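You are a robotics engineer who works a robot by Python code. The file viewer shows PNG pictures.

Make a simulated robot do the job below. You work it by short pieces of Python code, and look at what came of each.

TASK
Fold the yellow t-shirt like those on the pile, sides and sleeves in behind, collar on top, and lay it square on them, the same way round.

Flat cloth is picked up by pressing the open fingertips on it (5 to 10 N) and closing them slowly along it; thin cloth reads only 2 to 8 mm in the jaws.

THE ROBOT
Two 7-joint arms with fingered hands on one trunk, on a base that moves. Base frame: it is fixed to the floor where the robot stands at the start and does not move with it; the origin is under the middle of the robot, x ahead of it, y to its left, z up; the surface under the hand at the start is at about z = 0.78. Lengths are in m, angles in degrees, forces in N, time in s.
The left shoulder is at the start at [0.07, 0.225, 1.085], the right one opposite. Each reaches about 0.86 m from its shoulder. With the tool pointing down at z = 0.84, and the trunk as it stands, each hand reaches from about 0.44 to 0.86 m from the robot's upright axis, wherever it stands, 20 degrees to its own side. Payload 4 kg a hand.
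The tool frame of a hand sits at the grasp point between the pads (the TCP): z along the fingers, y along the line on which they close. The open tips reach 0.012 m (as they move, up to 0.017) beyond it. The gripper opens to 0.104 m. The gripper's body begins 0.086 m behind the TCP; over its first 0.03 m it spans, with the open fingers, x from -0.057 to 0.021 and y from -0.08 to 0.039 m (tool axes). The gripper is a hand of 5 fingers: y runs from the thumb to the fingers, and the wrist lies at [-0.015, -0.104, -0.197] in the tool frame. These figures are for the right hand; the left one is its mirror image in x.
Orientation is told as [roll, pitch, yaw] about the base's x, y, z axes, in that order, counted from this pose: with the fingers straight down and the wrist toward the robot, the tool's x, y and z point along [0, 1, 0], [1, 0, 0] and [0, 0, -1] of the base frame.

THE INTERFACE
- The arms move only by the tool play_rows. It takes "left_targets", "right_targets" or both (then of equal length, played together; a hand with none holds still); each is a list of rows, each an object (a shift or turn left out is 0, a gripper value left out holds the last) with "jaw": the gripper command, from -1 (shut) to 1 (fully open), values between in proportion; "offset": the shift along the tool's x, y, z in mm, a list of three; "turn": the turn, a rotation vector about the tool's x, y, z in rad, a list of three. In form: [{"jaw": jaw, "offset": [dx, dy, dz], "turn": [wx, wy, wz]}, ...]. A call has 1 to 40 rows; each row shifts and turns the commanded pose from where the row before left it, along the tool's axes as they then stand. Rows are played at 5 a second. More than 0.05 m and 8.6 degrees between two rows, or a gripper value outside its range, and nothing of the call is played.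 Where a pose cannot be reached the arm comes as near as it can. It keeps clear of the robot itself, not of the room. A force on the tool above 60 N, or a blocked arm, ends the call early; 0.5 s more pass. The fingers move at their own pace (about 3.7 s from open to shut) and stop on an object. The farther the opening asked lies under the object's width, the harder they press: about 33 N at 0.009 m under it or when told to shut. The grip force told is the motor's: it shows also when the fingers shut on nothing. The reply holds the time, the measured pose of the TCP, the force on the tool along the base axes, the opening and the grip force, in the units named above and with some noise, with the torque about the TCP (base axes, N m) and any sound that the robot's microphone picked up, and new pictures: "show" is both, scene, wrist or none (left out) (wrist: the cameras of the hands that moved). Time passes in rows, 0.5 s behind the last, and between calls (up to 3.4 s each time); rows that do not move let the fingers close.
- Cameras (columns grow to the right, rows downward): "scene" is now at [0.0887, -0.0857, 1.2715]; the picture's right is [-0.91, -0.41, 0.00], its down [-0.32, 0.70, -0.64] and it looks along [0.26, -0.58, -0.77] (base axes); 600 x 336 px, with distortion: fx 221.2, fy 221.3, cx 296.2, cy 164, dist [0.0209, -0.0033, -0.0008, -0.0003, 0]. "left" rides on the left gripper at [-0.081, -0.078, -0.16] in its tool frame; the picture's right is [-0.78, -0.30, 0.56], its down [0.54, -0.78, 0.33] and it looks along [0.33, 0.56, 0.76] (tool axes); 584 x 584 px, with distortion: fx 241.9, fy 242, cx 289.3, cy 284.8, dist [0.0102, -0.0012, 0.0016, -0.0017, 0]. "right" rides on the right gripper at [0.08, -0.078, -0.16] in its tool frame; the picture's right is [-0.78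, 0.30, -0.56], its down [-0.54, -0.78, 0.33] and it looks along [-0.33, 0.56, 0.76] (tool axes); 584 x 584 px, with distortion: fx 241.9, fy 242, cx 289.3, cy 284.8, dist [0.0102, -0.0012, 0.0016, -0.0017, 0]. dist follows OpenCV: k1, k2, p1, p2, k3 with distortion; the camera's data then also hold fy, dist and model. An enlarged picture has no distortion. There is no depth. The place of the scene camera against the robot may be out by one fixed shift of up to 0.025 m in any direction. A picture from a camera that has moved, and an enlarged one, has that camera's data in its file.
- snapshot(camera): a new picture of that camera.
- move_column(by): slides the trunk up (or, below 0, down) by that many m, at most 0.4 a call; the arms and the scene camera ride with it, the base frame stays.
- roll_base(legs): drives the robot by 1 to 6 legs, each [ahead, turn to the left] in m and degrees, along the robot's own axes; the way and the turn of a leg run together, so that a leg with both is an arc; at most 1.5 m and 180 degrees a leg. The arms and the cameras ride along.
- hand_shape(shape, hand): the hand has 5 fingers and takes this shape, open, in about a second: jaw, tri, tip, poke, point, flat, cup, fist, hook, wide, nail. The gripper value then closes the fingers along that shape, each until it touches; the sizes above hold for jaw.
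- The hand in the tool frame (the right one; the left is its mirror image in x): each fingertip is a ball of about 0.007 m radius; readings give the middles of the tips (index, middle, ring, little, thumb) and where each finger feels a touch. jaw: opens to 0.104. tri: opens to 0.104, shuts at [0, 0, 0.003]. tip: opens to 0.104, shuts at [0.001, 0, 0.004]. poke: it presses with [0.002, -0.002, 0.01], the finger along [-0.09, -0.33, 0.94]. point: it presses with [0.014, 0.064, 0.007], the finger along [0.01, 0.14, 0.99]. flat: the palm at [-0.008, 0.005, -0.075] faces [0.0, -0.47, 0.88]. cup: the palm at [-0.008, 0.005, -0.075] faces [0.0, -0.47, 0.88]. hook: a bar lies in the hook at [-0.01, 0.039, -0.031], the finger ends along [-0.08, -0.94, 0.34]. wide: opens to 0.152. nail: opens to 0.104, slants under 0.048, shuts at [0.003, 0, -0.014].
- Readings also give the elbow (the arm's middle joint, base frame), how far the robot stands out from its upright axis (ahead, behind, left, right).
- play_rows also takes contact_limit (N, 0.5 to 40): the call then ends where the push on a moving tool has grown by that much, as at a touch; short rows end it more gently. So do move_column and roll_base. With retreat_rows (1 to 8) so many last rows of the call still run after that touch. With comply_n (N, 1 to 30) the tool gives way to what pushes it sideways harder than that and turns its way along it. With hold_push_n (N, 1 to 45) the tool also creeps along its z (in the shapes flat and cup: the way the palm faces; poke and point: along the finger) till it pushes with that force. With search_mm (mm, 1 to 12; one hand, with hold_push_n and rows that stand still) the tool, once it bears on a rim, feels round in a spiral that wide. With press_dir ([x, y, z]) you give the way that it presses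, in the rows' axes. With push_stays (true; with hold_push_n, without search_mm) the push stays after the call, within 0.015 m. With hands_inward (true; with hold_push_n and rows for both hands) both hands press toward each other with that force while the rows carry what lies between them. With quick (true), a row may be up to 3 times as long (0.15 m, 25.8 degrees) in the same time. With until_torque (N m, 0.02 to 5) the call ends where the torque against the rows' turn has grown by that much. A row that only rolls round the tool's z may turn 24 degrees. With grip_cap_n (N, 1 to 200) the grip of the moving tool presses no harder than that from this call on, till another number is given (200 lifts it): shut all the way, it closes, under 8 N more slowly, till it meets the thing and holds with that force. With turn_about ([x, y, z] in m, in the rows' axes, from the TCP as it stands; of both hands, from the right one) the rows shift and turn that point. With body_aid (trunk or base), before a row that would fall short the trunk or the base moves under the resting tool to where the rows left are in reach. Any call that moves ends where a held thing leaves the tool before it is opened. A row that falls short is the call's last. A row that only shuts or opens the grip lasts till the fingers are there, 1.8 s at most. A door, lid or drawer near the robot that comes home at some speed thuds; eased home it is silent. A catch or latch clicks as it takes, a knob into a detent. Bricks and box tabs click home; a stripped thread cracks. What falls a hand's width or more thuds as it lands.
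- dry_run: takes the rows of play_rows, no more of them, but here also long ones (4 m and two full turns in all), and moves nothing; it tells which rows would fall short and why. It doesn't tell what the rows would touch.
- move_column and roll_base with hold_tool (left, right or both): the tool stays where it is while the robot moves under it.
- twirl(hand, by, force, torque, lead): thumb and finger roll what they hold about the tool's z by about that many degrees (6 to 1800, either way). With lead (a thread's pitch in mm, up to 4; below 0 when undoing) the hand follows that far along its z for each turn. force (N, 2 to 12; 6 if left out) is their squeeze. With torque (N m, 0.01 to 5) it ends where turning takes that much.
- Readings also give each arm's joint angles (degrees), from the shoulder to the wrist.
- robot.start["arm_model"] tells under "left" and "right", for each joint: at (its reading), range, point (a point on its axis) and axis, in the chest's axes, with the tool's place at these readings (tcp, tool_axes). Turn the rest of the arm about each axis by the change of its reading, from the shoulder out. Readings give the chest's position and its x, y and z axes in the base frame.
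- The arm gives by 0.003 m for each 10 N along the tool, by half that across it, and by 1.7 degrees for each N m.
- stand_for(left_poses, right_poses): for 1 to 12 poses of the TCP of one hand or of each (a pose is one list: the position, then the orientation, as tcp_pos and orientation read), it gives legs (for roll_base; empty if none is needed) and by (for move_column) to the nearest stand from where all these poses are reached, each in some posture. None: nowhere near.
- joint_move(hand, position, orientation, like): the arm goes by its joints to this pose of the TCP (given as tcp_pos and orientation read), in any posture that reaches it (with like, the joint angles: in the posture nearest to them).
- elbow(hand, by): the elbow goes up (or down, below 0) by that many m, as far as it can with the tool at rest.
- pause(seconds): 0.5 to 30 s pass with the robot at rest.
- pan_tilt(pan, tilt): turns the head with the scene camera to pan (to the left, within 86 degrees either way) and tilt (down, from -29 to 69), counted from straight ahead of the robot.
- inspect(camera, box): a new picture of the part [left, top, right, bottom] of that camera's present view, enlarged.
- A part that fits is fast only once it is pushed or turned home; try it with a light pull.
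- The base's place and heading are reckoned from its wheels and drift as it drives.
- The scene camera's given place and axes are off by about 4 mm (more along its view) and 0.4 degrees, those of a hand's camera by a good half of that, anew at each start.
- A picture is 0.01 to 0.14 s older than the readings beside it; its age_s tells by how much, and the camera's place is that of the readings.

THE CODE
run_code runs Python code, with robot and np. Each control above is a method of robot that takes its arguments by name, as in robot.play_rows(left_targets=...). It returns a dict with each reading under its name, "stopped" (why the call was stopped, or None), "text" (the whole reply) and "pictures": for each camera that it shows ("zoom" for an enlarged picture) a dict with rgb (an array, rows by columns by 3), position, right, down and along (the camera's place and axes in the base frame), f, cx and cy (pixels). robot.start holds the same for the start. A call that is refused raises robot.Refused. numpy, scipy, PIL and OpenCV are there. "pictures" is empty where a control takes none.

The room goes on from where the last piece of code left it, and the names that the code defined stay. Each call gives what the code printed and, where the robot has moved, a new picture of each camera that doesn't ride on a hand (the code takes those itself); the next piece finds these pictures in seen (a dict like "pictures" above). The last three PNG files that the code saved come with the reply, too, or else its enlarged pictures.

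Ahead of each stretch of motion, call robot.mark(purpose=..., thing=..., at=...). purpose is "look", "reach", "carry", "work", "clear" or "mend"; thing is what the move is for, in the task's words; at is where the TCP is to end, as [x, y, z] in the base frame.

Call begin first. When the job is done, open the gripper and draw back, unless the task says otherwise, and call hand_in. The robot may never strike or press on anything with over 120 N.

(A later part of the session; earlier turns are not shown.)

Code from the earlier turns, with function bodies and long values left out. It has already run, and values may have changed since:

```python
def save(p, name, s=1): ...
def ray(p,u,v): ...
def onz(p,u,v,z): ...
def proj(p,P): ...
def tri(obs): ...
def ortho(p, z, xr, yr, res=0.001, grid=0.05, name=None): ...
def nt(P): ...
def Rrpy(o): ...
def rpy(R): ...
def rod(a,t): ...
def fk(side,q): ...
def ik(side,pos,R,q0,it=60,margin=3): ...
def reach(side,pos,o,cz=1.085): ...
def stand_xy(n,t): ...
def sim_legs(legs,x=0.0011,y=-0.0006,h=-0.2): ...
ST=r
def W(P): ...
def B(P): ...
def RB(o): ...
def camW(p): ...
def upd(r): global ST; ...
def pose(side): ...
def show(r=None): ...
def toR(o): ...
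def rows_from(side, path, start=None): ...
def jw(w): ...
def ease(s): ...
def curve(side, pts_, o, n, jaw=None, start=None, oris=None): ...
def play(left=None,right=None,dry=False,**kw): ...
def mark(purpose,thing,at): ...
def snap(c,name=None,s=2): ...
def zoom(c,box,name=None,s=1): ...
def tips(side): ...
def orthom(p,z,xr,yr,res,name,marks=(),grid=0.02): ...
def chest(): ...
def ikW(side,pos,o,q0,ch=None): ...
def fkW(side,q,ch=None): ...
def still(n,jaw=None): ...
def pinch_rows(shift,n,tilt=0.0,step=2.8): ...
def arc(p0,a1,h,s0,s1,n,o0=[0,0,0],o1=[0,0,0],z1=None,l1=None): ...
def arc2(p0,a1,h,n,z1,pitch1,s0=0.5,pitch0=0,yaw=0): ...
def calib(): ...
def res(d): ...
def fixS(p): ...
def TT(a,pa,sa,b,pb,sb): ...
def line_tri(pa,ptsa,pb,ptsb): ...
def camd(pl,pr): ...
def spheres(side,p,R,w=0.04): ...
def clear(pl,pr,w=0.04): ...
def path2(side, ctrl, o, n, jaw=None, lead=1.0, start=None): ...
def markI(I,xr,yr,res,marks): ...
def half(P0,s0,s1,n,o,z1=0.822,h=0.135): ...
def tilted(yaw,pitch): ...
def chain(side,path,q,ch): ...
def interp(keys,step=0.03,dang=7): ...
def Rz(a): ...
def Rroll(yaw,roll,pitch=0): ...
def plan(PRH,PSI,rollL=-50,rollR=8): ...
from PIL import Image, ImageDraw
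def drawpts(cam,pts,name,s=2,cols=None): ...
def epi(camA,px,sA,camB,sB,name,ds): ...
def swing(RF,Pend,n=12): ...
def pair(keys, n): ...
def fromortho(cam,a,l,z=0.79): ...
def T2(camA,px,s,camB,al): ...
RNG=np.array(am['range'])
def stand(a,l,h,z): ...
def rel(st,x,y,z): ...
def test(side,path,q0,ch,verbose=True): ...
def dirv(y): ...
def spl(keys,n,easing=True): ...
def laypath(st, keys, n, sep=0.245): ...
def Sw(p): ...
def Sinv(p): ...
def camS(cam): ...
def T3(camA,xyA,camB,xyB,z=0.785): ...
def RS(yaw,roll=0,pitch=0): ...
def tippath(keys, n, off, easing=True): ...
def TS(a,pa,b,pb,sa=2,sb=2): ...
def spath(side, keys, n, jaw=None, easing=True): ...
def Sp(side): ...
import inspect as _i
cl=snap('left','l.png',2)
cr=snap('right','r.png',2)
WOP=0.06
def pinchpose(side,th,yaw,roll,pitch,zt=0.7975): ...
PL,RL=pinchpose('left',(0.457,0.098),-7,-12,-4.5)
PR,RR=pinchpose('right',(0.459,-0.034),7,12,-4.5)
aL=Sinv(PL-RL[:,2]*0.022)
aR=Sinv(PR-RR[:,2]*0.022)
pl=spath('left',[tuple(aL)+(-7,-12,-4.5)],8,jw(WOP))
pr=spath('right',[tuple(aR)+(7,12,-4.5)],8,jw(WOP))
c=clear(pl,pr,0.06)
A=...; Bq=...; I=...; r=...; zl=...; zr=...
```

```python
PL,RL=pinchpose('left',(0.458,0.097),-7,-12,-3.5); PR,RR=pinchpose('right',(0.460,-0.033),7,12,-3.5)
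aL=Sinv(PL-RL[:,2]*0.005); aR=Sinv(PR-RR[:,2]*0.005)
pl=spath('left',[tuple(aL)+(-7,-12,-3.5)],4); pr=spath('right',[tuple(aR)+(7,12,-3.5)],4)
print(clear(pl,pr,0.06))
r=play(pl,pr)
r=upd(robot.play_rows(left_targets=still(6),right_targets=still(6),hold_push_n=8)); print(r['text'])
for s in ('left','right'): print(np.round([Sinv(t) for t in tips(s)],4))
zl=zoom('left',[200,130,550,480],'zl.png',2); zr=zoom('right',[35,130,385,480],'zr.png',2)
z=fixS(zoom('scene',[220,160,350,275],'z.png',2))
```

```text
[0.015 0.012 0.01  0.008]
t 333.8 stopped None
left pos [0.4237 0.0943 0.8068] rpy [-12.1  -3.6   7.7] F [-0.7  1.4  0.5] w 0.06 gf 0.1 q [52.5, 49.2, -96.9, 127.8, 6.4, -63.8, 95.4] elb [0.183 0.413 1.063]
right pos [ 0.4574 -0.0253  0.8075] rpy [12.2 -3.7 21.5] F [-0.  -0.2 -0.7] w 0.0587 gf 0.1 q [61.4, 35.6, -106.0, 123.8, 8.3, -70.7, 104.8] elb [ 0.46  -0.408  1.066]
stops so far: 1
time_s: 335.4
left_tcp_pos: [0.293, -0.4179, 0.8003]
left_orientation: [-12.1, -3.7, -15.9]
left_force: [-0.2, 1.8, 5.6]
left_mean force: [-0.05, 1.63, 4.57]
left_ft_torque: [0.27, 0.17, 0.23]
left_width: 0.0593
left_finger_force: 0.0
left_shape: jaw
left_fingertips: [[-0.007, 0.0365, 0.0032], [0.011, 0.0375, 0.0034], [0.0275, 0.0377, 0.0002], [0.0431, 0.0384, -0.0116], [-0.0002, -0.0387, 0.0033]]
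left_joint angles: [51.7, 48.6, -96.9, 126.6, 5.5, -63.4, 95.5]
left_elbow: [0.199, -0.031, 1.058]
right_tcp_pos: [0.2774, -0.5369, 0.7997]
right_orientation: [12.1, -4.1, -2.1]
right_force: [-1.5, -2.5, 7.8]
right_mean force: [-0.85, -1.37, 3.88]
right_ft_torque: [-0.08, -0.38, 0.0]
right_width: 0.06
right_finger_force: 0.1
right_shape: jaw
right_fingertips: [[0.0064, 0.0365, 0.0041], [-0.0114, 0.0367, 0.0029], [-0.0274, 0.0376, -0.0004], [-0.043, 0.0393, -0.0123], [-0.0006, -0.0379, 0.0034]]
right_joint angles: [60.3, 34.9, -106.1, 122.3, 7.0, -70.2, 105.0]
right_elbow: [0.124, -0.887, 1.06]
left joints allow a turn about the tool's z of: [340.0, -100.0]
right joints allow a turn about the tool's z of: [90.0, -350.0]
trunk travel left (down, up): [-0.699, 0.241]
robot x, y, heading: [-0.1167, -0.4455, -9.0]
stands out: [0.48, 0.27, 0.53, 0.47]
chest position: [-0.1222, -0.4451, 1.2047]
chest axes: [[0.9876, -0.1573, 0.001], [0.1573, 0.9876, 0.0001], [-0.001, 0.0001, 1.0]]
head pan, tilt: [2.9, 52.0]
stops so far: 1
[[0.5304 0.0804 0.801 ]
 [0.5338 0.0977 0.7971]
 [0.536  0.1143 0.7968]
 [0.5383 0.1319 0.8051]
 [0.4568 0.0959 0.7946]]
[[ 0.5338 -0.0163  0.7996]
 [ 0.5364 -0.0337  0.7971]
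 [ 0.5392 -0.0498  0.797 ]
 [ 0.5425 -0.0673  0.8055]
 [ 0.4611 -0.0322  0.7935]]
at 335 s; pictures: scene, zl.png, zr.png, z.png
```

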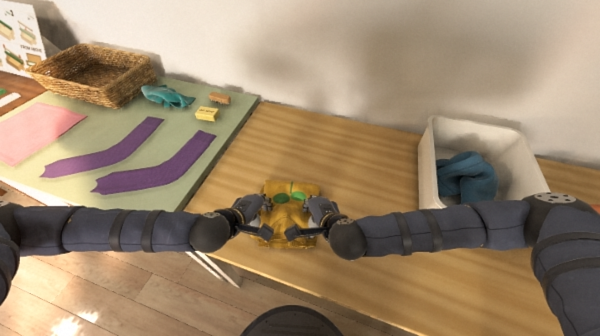

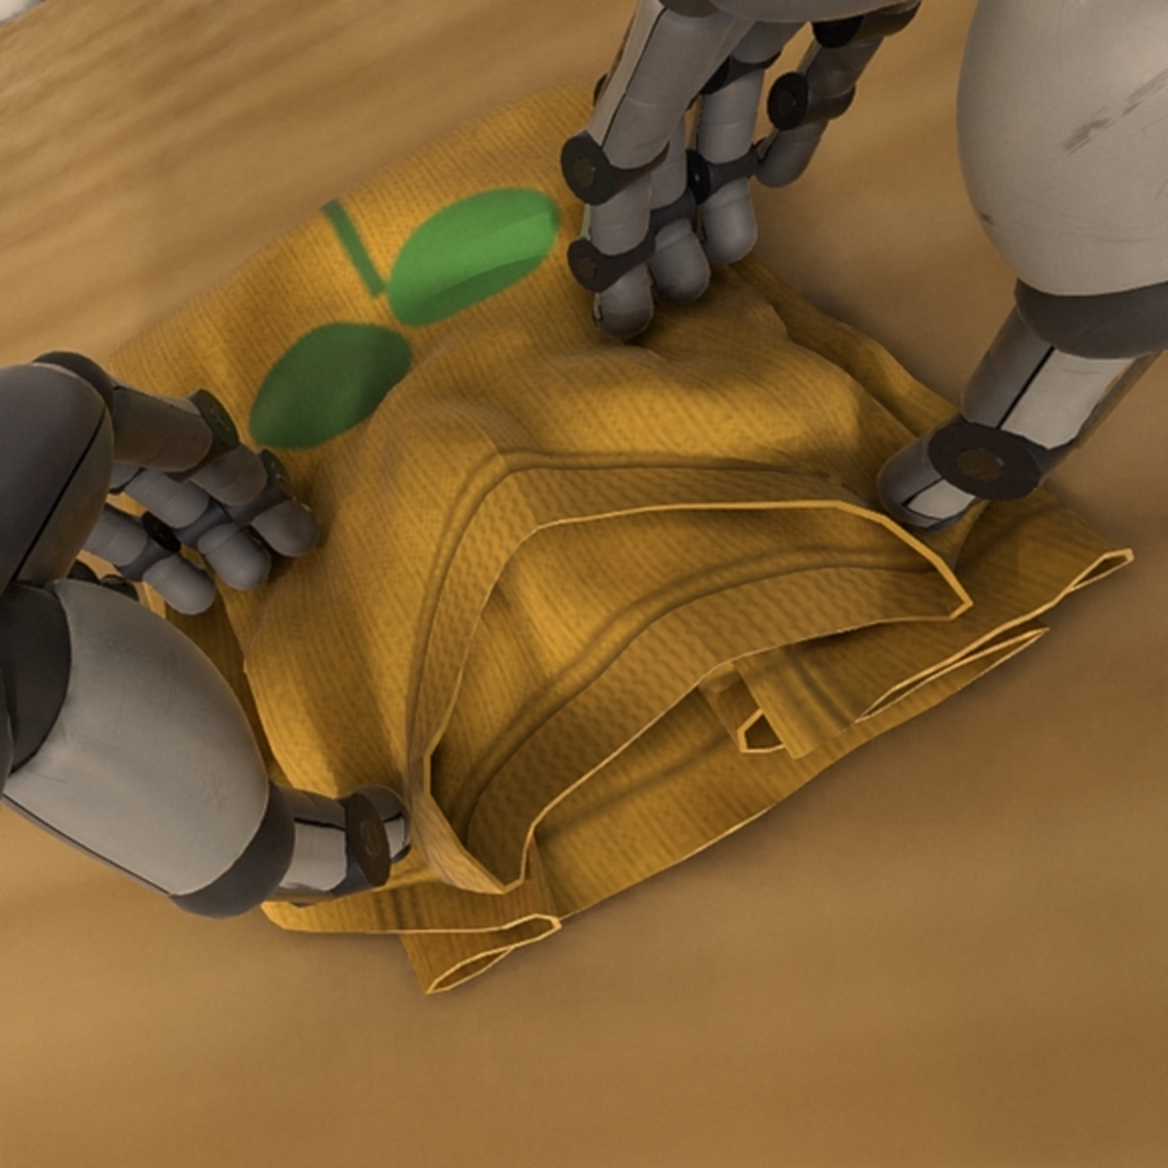

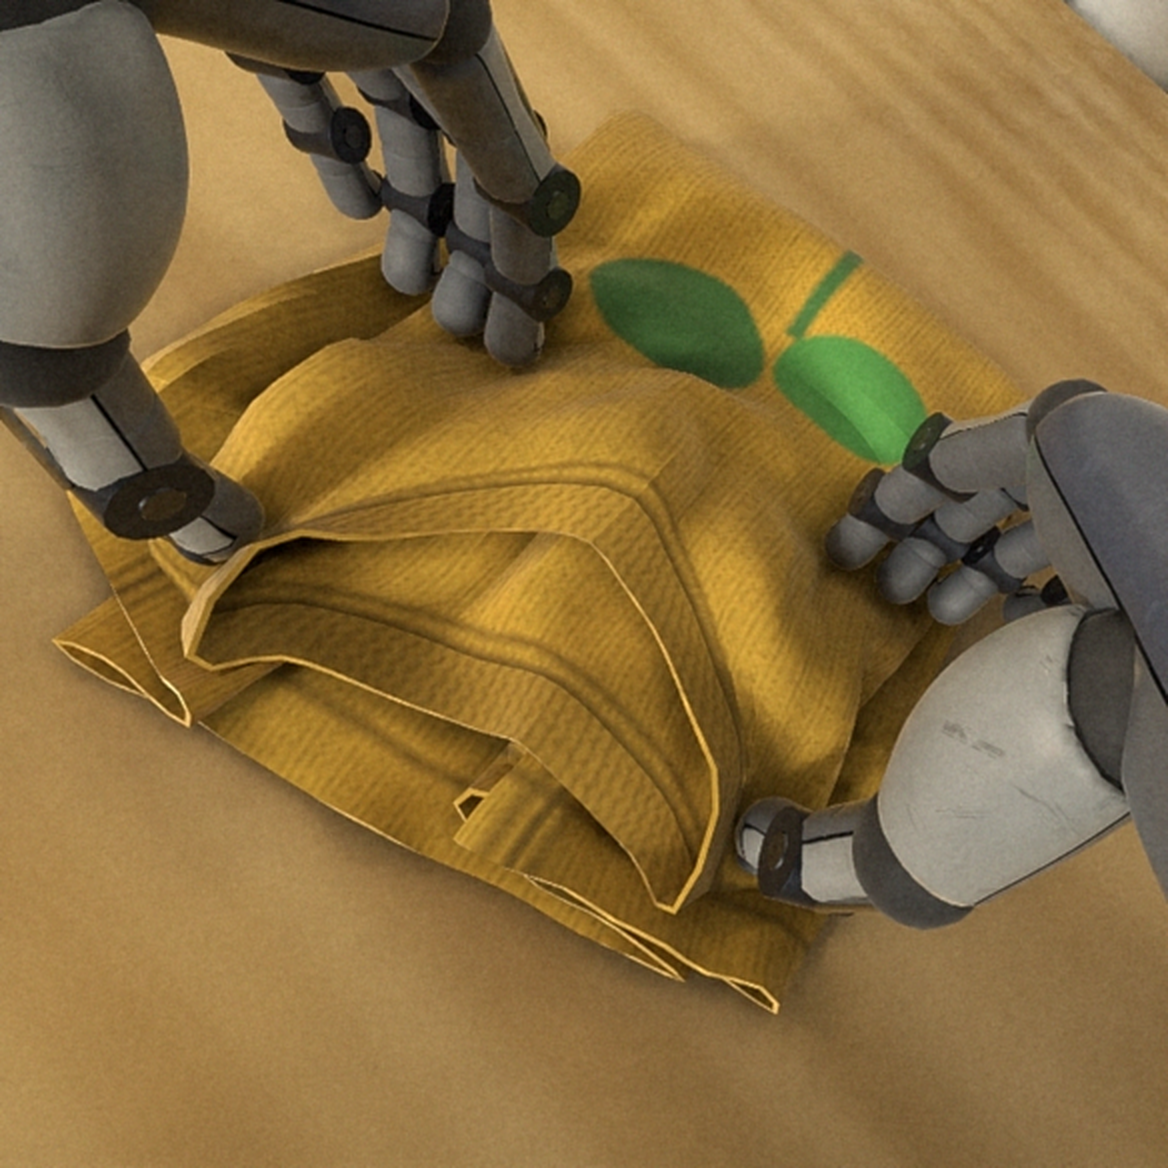

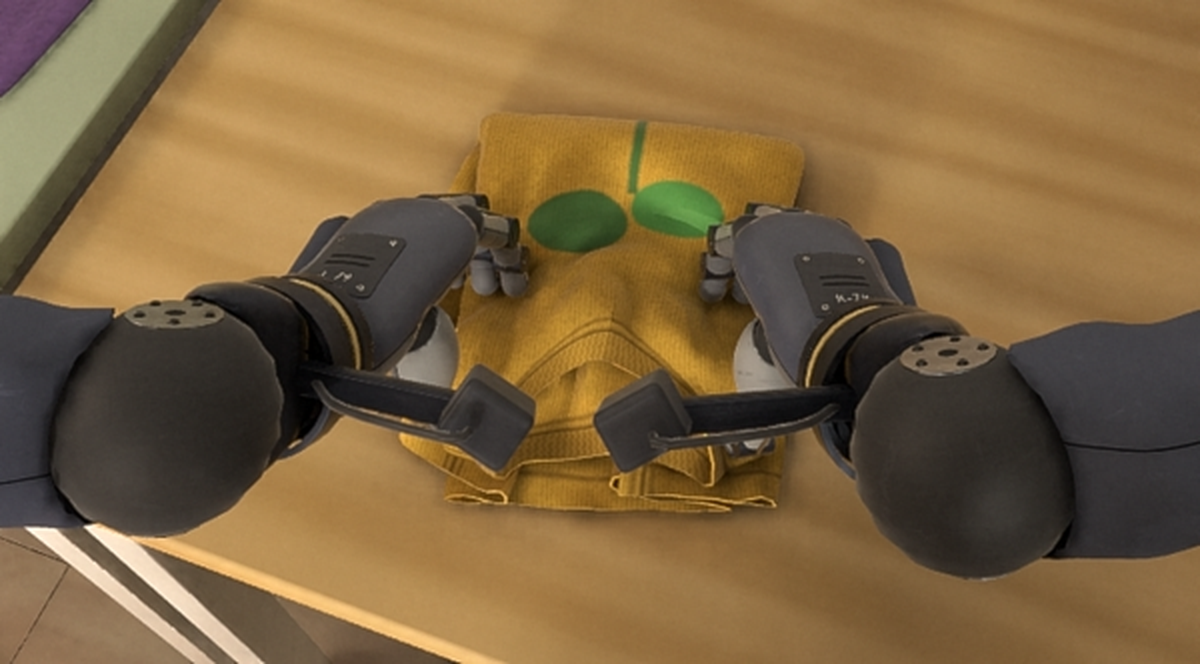

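```python
show()
mark('reach','yellow t-shirt',pose('left')[0])
tl=[0.3,0.4,0.5,0.6,0.7,0.9,1.0,1.0,0,0,0,0]
rows=[{'jaw':-1,'offset':[0,0,0],'turn':[float(-np.radians(t)),0,0]} for t in tl]
r=upd(robot.play_rows(left_targets=rows,right_targets=rows,hold_push_n=8,grip_cap_n=14)); show(r)
for s in ('left','right'): print(ST[s+'_fingertips']); print(np.round([Sinv(t) for t in tips(s)],4))
zl=zoom('left',[200,130,550,480],'zl.png',2); zr=zoom('right',[35,130,385,480],'zr.png',2)
z=fixS(zoom('scene',[220,160,350,275],'z.png',2))
```

```text
t 335.4 stopped None
left pos [0.4244 0.0927 0.8003] rpy [-12.1  -3.7   7.7] F [-0.9  1.6  5.6] w 0.0593 gf 0.0 q [51.7, 48.6, -96.9, 126.6, 5.5, -63.4, 95.5] elb [0.183 0.41  1.058]
right pos [ 0.4577 -0.0225  0.7997] rpy [12.1 -4.1 21.5] F [-0.4 -2.9  7.8] w 0.06 gf 0.1 q [60.3, 34.9, -106.1, 122.3, 7.0, -70.2, 105.0] elb [ 0.457 -0.405  1.06 ]
stops so far: 1
t 338.3 stopped None
left pos [0.4258 0.0913 0.8009] rpy [-12.5  -9.    9. ] F [ 0.4 -0.9  8.7] w 0.0048 gf 14.3 q [47.8, 48.6, -96.6, 127.3, -4.3, -64.8, 99.1] elb [0.173 0.407 1.046]
right pos [ 0.4575 -0.0215  0.8015] rpy [12.6 -9.5 20.4] F [1.9 0.4 8.1] w 0.0083 gf 5.6 q [57.3, 34.9, -106.6, 123.2, -2.1, -72.9, 107.6] elb [ 0.45  -0.407  1.048]
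stops so far: 1
[[-0.0068, 0.0059, 0.0047], [0.011, 0.0059, 0.0055], [0.0268, -0.0006, 0.0006], [0.0428, 0.0017, -0.0116], [-0.0011, -0.0205, 0.0031]]
[[0.5016 0.0822 0.7987]
 [0.504  0.0993 0.7942]
 [0.499  0.1163 0.7945]
 [0.5017 0.1344 0.8032]
 [0.4762 0.0906 0.7949]]
[[0.0067, 0.0057, 0.0053], [-0.0119, 0.0094, 0.004], [-0.0272, -0.0003, -0.0001], [-0.0431, 0.0011, -0.0119], [0.0012, -0.0233, 0.003]]
[[ 0.5038 -0.0184  0.7988]
 [ 0.5098 -0.0364  0.7966]
 [ 0.5018 -0.0531  0.7957]
 [ 0.5037 -0.0711  0.8039]
 [ 0.4758 -0.0272  0.795 ]]
at 339 s; pictures: scene, zl.png, zr.png, z.png
```

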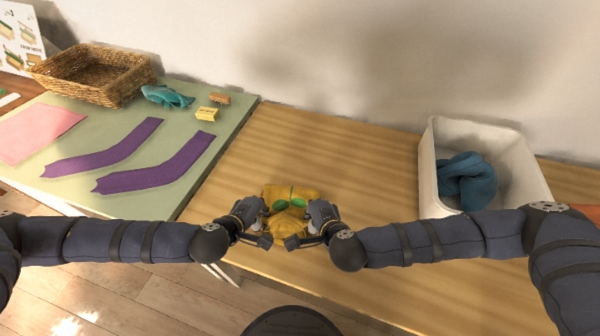

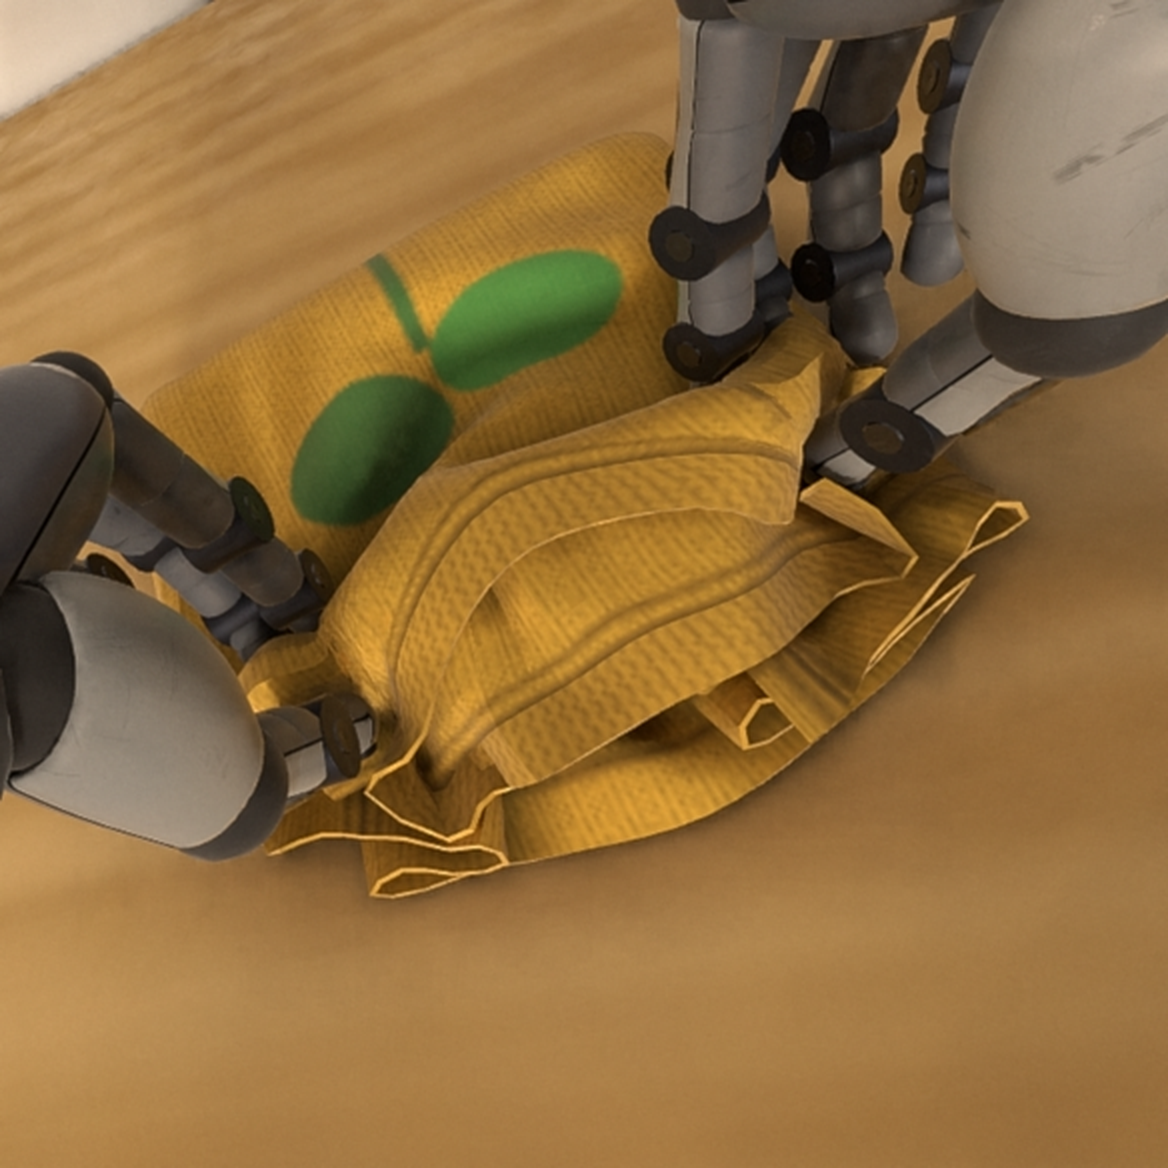

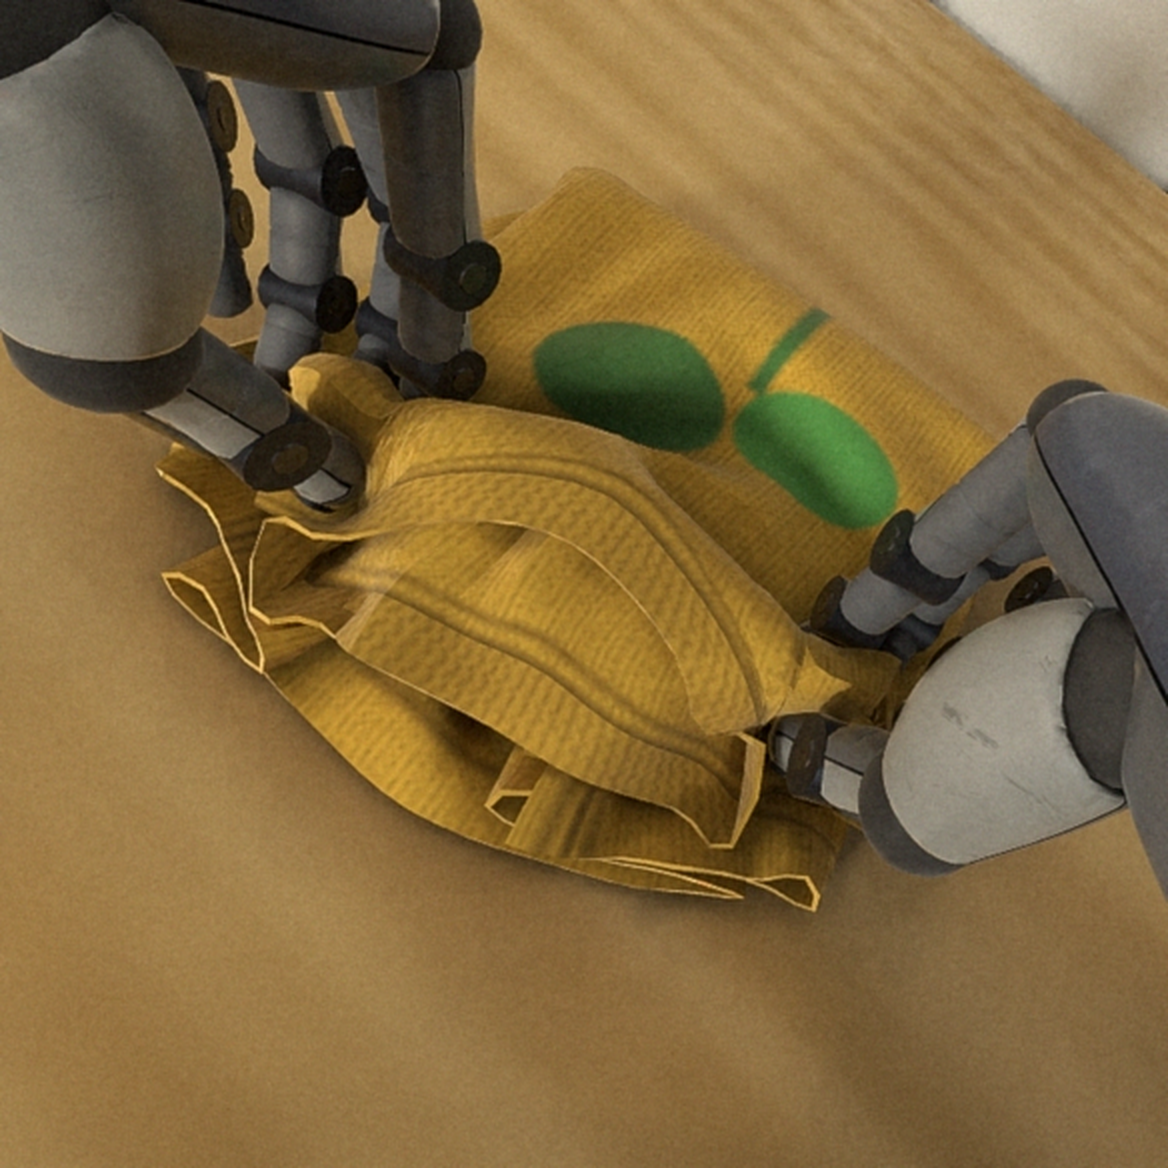

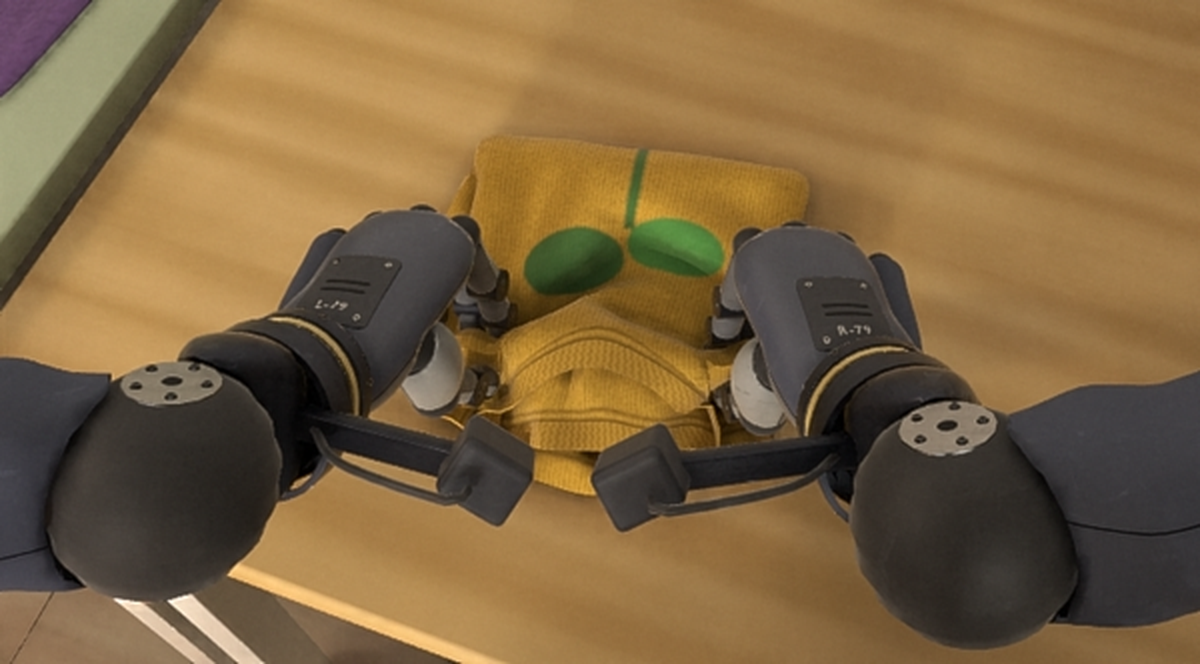

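```python
sl,sr=Sp('left'),Sp('right'); print(sl,sr)
mark('carry','yellow t-shirt',Sw((0.53,0.093,0.875)))
pl=spath('left',[(sl[0]+0.006,sl[1]+0.0005,0.838,-6,-12.5,-11),(sl[0]+0.028,sl[1]+0.001,0.878,-6,-12.5,-15)],9,-1)
pr=spath('right',[(sr[0]+0.006,sr[1]-0.0005,0.838,6,12.5,-11),(sr[0]+0.028,sr[1]-0.001,0.878,6,12.5,-15)],9,-1)
c=clear(pl,pr,0.02); print(c); assert c.min()>0.005
r=play(pl,pr)
for s in ('left','right'): print(ST[s+'_fingertips'])
zl=zoom('left',[170,130,550,510],'zl.png',2); zr=zoom('right',[35,130,415,510],'zr.png',2)
z=fixS(zoom('scene',[220,150,350,275],'z.png',2))
```

```text
[0.496  0.0905 0.8009] [ 0.4984 -0.0267  0.8015]
[0.004 0.005 0.006 0.007 0.007 0.008 0.009 0.009 0.01 ]
Traceback (most recent call last):
  File "code144", line 5, in <module>
    c=clear(pl,pr,0.02); print(c); assert c.min()>0.005
                                          ^^^^^^^^^^^^^
AssertionError
at 339 s; pictures: none, as the robot has not moved
```

```python
assert (np.diff(c)>=0).all()
r=play(pl,pr)
for s in ('left','right'): print(ST[s+'_fingertips'])
zl=zoom('left',[170,130,550,510],'zl.png',2); zr=zoom('right',[35,130,415,510],'zr.png',2)
z=fixS(zoom('scene',[220,150,350,275],'z.png',2))
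```

```text
t 341.2 stopped None
left pos [0.4516 0.1002 0.8736] rpy [-12.5 -15.    8.4] F [ 0.6 -1.3 -0.9] w 0.0 gf 13.9 q [54.5, 51.3, -93.1, 134.1, -0.4, -67.9, 95.9] elb [0.18  0.42  1.074]
right pos [ 0.4843 -0.0162  0.8727] rpy [ 11.9 -14.3  20.5] F [ 0.6 -0.5 -1.6] w 0.0 gf 14.0 q [64.0, 36.4, -102.2, 129.6, 3.0, -77.6, 103.7] elb [ 0.464 -0.411  1.078]
stops so far: 1
[[-0.0058, 0.005, 0.005], [0.011, 0.0041, 0.0048], [0.0268, -0.0006, 0.0006], [0.0428, 0.0017, -0.0116], [-0.0009, -0.0157, 0.0021]]
[[0.0109, 0.0024, 0.0044], [-0.011, 0.0044, 0.0048], [-0.0272, -0.0003, -0.0001], [-0.0419, 0.0014, -0.0119], [0.0014, -0.0165, 0.0044]]
at 341 s; pictures: scene, zl.png, zr.png, z.png
```

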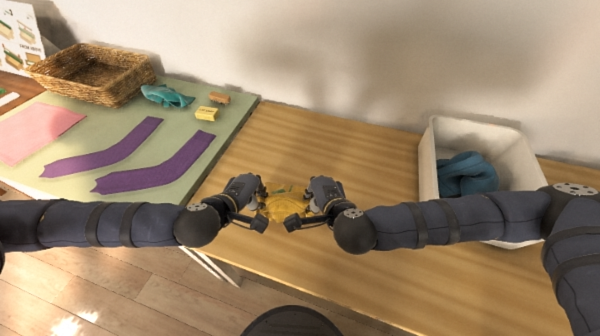

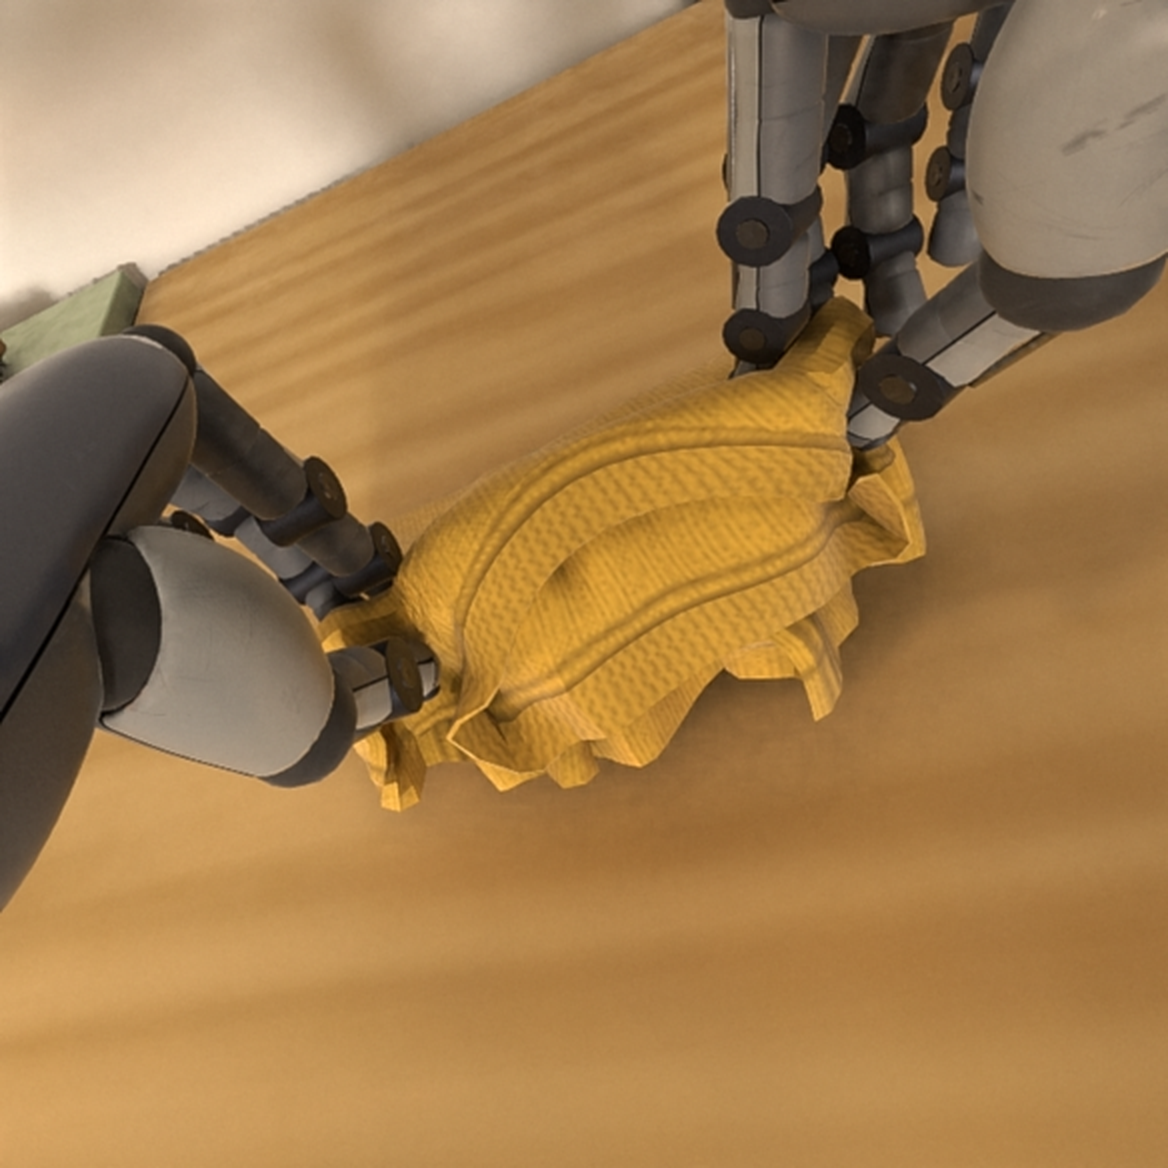

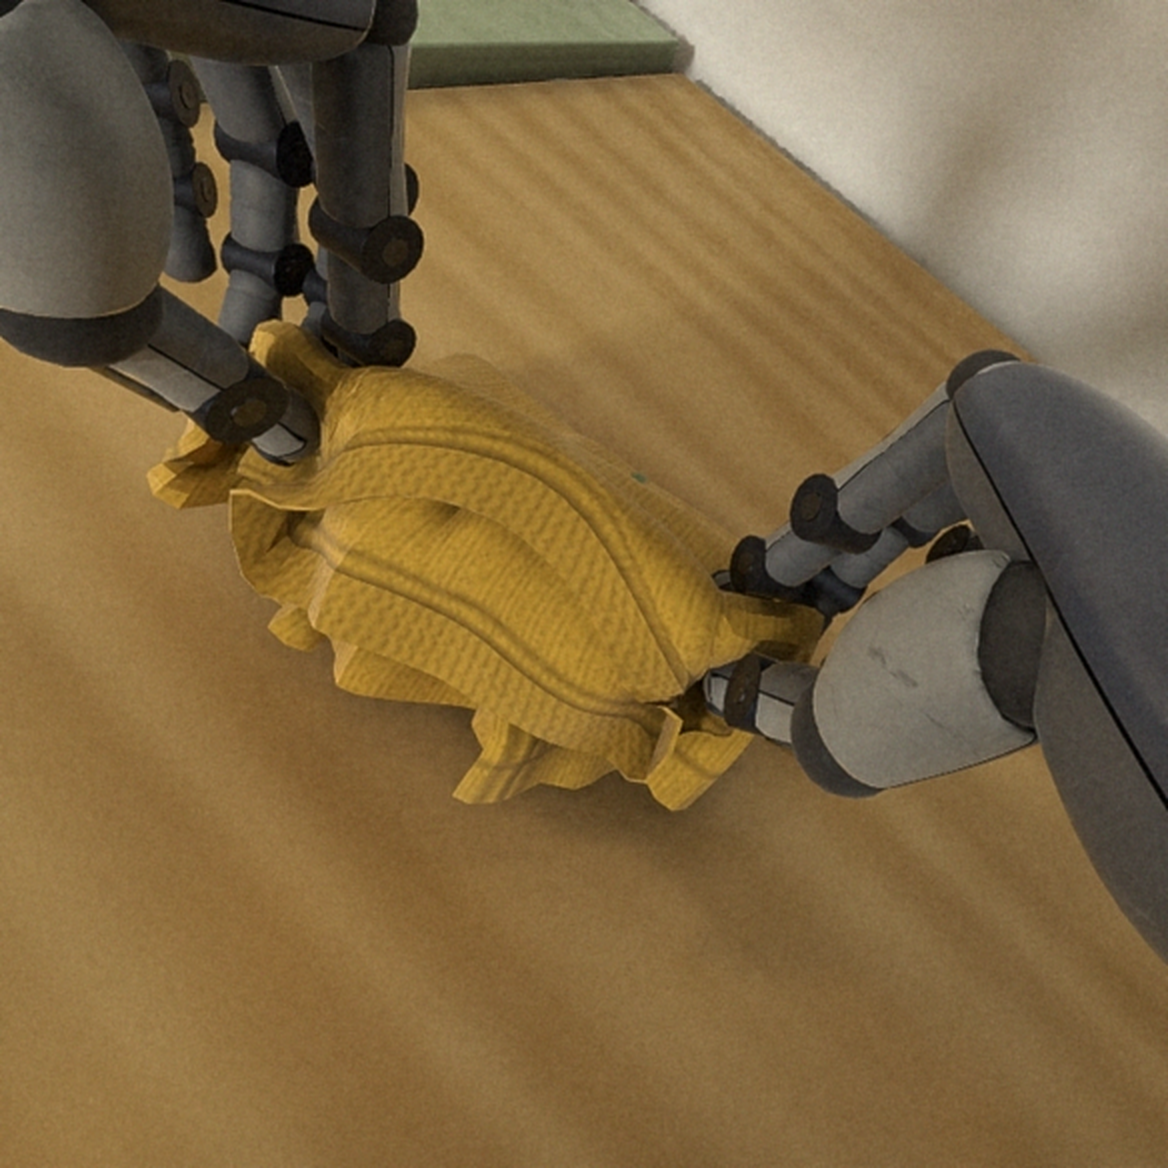

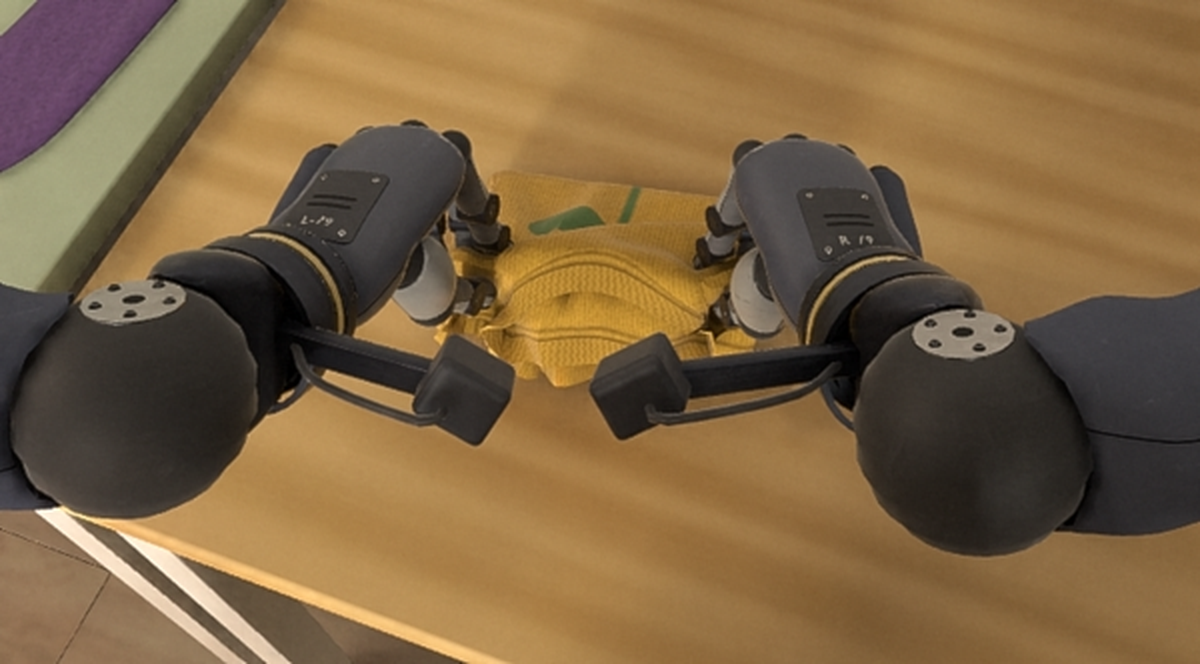

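```python
PY=-75.5; Fc=np.array([0.666,-0.887,0.0]); U=dirv(PY); LF=dirv(PY+90)
SEP=0.119
def pair(d,z,pitch,lat=0.0,yaw=0.0,sep=None,jaw=None,yw=6,rl=12.5):
    # d: distance from the pile's fold edge toward its collar
    sep=sep or SEP
    m=Fc-U*d+LF*lat+np.array([0,0,z]); lf=dirv(PY+yaw+90)
    return (m+lf*sep/2,Rroll(PY+yaw-yw,-rl,pitch),jaw),(m-lf*sep/2,Rroll(PY+yaw+yw,rl,pitch),jaw)
def pairs(keys,n):
    P=[pair(*v) for v in spl(keys,n)]
    return [p[0] for p in P],[p[1] for p in P]
qL=ST['left_joint angles']; qR=ST['right_joint angles']
for h in (-48,-55,-62,-69):
  for cz in (1.12,1.2):
    st=stand(0.15,-0.145,h,cz)
    keys=[(0.28,1.08,-30),(0.12,1.06,-35),(0.01,1.0,-45),(0.03,0.95,-38),(0.08,0.90,-22),(0.112,0.865,-10),(0.135,0.865,-6)]
    L,R=pairs(keys,30)
    print(h,cz); QL,EL=test('left',L,qL,st); QR,ER=test('right',R,qR,st)
```

```text
-48 1.12
left err [0.135] margin [ 70.  11.  53.   4.  45.  70. 100.] qend [ 79.  -0. -74.  20.  98. -45. -22.]
right err [0.] margin [ 78.  41.  59.  42. 124.  21.  74.] qend [ 78.  20. -83.  65.  40. -63.  80.]
-48 1.2
left err [0.137] margin [52. 10.  3.  3. 85. 76. 32.] qend [  78.   -8. -144.    5.    1.   39.  140.]
right err [0.] margin [ 86.  38.  56.  41. 129.  23.  64.] qend [ 72.  17. -87.  59.  35. -55.  84.]
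-55 1.12
left err [0.056] margin [69. 19. 53.  3. 43. 66. 94.] qend [ 81.   3. -69.  10.  99. -49. -29.]
right err [0.] margin [ 78.  27.  59.  38. 124.  25.  75.] qend [ 78.   7. -81.  54.  40. -60.  74.]
-55 1.2
left err [0.087] margin [63. 19. 30.  3. 39. 75. 89.] qend [ 72.   7. -71.  20.  99. -40. -27.]
right err [0.] margin [ 86.  22.  56.  29. 128.  28.  63.] qend [ 71.   4. -84.  46.  36. -51.  77.]
-62 1.12
left err [0.07] margin [71. 28. 56.  3. 39. 60. 94.] qend [ 82.   8. -49.   5.  83. -55. -33.]
right err [0.002] margin [ 78.   4.  58.   5. 126.  30.  76.] qend [ 77.  -7. -76.  39.  38. -56.  65.]
-62 1.2
left err [0.071] margin [70. 26. 38.  3. 39. 68. 81.] qend [ 74.   8. -51.   5.  89. -47. -39.]
right err [0.057] margin [86.  3. 56.  5. 87. 32. 71.] qend [ 71. -12. -78.  26.  36. -45.  65.]
-69 1.12
left err [0.] margin [ 75.  45.  61.  21.  40.  74. 108.] qend [ 81.  39. -86.  51. 102. -41.  -5.]
right err [0.031] margin [ 78.   3.  57.  15. 109.  34.  73.] qend [ 81. -20. -90.  24.  55. -46.  62.]
-69 1.2
left err [0.029] margin [76. 36. 48.  3. 32. 65. 78.] qend [ 74.  17. -66.   5. 108. -50. -41.]
right err [0.043] margin [ 86.   3.  57.  13. 118.  37.  59.] qend [ 73. -20. -90.  22.  46. -38.  66.]
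at 341 s; pictures: none, as the robot has not moved
```

```python
def pair(d,z,pitch,hy=0.0,lat=0.0,yaw=0.0,sep=None,jaw=None,yw=5,rl=12.5):
    sep=sep or SEP
    m=Fc-U*d+LF*lat+np.array([0,0,z]); lf=dirv(PY+yaw+90)
    return (m+lf*sep/2,Rroll(PY+yaw+hy-yw,-rl,pitch),jaw),(m-lf*sep/2,Rroll(PY+yaw+hy+yw,rl,pitch),jaw)
for h in (-60,-64,-68):
  for cz in (1.05,1.12):
   for hy in (8,15):
    st=stand(0.15,-0.145,h,cz)
    keys=[(0.28,1.08,-35,hy),(0.12,1.06,-42,hy),(0.015,0.99,-50,hy),(0.035,0.945,-42,hy),(0.08,0.90,-28,hy*0.7),(0.112,0.865,-16,hy*0.4),(0.135,0.865,-10,hy*0.3)]
    L,R=pairs(keys,30)
    QL,EL=test('left',L,qL,st,False); QR,ER=test('right',R,qR,st,False)
    print(h,cz,hy,'L err',EL.max().round(3),'q4min',QL[:,3].min().round(),'at',QL[:,3].argmin(),'| R err',ER.max().round(3),'q4min',QR[:,3].min().round(),'at',QR[:,3].argmin(),'q2min',QR[:,1].min().round(),'clear',clear(L,R,0.02).min())
```

```text
-60 1.05 8 L err 0.0 q4min 19.0 at 9 | R err 0.0 q4min 37.0 at 9 q2min -1.0 clear 0.003
-60 1.05 15 L err 0.0 q4min 32.0 at 9 | R err 0.0 q4min 38.0 at 9 q2min 1.0 clear 0.004
-60 1.12 8 L err 0.003 q4min 7.0 at 10 | R err 0.0 q4min 33.0 at 9 q2min -3.0 clear 0.003
-60 1.12 15 L err 0.0 q4min 25.0 at 9 | R err 0.0 q4min 33.0 at 9 q2min -1.0 clear 0.004
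-64 1.05 8 L err 0.0 q4min 35.0 at 9 | R err 0.0 q4min 23.0 at 9 q2min -12.0 clear 0.003
-64 1.05 15 L err 0.0 q4min 42.0 at 9 | R err 0.0 q4min 24.0 at 9 q2min -9.0 clear 0.004
-64 1.12 8 L err 0.0 q4min 30.0 at 9 | R err 0.006 q4min 5.0 at 10 q2min -20.0 clear 0.003
-64 1.12 15 L err 0.0 q4min 38.0 at 9 | R err 0.0 q4min 11.0 at 9 q2min -15.0 clear 0.004
-68 1.05 8 L err 0.0 q4min 45.0 at 9 | R err 0.011 q4min 13.0 at 9 q2min -20.0 clear 0.003
-68 1.05 15 L err 0.0 q4min 50.0 at 9 | R err 0.01 q4min 9.0 at 9 q2min -20.0 clear 0.004
-68 1.12 8 L err 0.0 q4min 41.0 at 9 | R err 0.017 q4min 12.0 at 9 q2min -20.0 clear 0.003
-68 1.12 15 L err 0.0 q4min 47.0 at 9 | R err 0.016 q4min 8.0 at 9 q2min -20.0 clear 0.004
at 341 s; pictures: none, as the robot has not moved
```

```python
import os,glob,time
fs=sorted(glob.glob('*.png'),key=os.path.getmtime); print(os.getcwd(),[(f,Image.open(f).size) for f in fs])
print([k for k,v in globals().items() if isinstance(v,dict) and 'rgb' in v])
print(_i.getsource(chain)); 
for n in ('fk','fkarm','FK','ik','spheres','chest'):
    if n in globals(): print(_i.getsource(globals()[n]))
print(robot.start['text'][:1500])
```

```text
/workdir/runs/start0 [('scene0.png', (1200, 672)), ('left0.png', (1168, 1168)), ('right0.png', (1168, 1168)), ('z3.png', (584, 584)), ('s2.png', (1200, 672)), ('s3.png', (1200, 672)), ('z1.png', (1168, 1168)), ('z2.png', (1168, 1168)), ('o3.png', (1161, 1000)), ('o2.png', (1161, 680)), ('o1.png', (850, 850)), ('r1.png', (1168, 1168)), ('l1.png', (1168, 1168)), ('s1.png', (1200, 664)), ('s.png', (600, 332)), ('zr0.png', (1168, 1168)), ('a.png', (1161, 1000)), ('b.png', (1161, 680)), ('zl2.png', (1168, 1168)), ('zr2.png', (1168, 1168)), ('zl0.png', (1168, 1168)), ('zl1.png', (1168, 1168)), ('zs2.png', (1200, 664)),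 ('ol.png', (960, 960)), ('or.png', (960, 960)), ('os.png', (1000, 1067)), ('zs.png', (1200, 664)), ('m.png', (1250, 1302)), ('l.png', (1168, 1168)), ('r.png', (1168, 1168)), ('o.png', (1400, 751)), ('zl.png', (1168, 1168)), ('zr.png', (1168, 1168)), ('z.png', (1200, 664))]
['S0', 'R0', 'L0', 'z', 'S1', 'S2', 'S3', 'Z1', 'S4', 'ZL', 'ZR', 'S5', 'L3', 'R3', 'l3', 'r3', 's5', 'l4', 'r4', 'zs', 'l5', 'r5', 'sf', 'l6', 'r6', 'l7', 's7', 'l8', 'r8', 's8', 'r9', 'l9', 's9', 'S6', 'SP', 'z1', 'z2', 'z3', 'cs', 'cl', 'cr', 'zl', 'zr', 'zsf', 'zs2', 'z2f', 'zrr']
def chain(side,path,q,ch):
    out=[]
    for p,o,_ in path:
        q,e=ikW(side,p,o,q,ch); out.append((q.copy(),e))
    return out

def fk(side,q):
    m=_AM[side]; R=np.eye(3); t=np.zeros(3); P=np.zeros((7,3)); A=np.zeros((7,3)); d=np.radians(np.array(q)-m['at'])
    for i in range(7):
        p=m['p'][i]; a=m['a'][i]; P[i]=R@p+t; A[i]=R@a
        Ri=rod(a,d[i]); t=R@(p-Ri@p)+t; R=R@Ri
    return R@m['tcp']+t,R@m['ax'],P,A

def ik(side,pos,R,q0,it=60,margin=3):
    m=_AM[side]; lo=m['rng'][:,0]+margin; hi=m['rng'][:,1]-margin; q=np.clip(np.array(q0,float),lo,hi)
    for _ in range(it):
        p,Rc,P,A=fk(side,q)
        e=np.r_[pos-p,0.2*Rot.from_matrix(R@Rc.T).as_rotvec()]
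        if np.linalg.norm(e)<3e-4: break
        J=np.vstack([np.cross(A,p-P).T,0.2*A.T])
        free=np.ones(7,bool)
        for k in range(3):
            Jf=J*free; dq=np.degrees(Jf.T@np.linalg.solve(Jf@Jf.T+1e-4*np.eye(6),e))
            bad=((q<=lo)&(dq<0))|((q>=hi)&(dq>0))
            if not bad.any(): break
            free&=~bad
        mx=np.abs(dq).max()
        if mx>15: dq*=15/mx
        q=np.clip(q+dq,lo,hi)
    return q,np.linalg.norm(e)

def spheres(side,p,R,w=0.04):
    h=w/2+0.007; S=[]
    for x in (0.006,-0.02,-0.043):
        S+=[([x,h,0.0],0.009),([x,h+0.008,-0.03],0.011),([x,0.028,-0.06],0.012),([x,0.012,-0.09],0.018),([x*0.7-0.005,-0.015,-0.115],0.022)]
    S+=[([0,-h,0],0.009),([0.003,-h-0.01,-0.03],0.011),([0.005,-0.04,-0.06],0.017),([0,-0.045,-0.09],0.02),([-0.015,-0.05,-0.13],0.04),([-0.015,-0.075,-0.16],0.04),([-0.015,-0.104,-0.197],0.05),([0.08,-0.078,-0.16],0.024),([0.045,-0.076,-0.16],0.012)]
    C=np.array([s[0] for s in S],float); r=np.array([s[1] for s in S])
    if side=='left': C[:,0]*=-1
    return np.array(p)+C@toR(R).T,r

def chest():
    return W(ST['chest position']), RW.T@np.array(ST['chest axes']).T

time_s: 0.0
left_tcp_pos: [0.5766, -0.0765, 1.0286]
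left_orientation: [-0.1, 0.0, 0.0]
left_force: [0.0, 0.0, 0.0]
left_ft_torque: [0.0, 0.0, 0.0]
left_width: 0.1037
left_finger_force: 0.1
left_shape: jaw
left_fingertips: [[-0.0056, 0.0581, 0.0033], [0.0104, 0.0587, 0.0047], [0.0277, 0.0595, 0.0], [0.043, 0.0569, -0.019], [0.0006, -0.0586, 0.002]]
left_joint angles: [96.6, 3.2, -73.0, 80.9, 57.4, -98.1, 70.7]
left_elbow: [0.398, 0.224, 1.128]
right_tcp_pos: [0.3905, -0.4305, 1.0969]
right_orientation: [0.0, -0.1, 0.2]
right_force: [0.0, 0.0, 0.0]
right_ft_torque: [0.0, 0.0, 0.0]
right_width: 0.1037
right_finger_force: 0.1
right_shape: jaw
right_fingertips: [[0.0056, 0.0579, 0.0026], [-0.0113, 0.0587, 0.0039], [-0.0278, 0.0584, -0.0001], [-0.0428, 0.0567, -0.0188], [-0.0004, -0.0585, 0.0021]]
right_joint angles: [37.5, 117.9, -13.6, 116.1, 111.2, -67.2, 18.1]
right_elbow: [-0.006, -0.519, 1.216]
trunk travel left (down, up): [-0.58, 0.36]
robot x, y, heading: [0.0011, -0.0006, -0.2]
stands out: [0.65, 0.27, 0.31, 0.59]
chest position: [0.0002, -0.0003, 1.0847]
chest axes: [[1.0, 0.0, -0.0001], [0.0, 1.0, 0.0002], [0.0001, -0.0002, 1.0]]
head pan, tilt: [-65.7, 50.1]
at 341 s; pictures: none, as the robot has not moved
```

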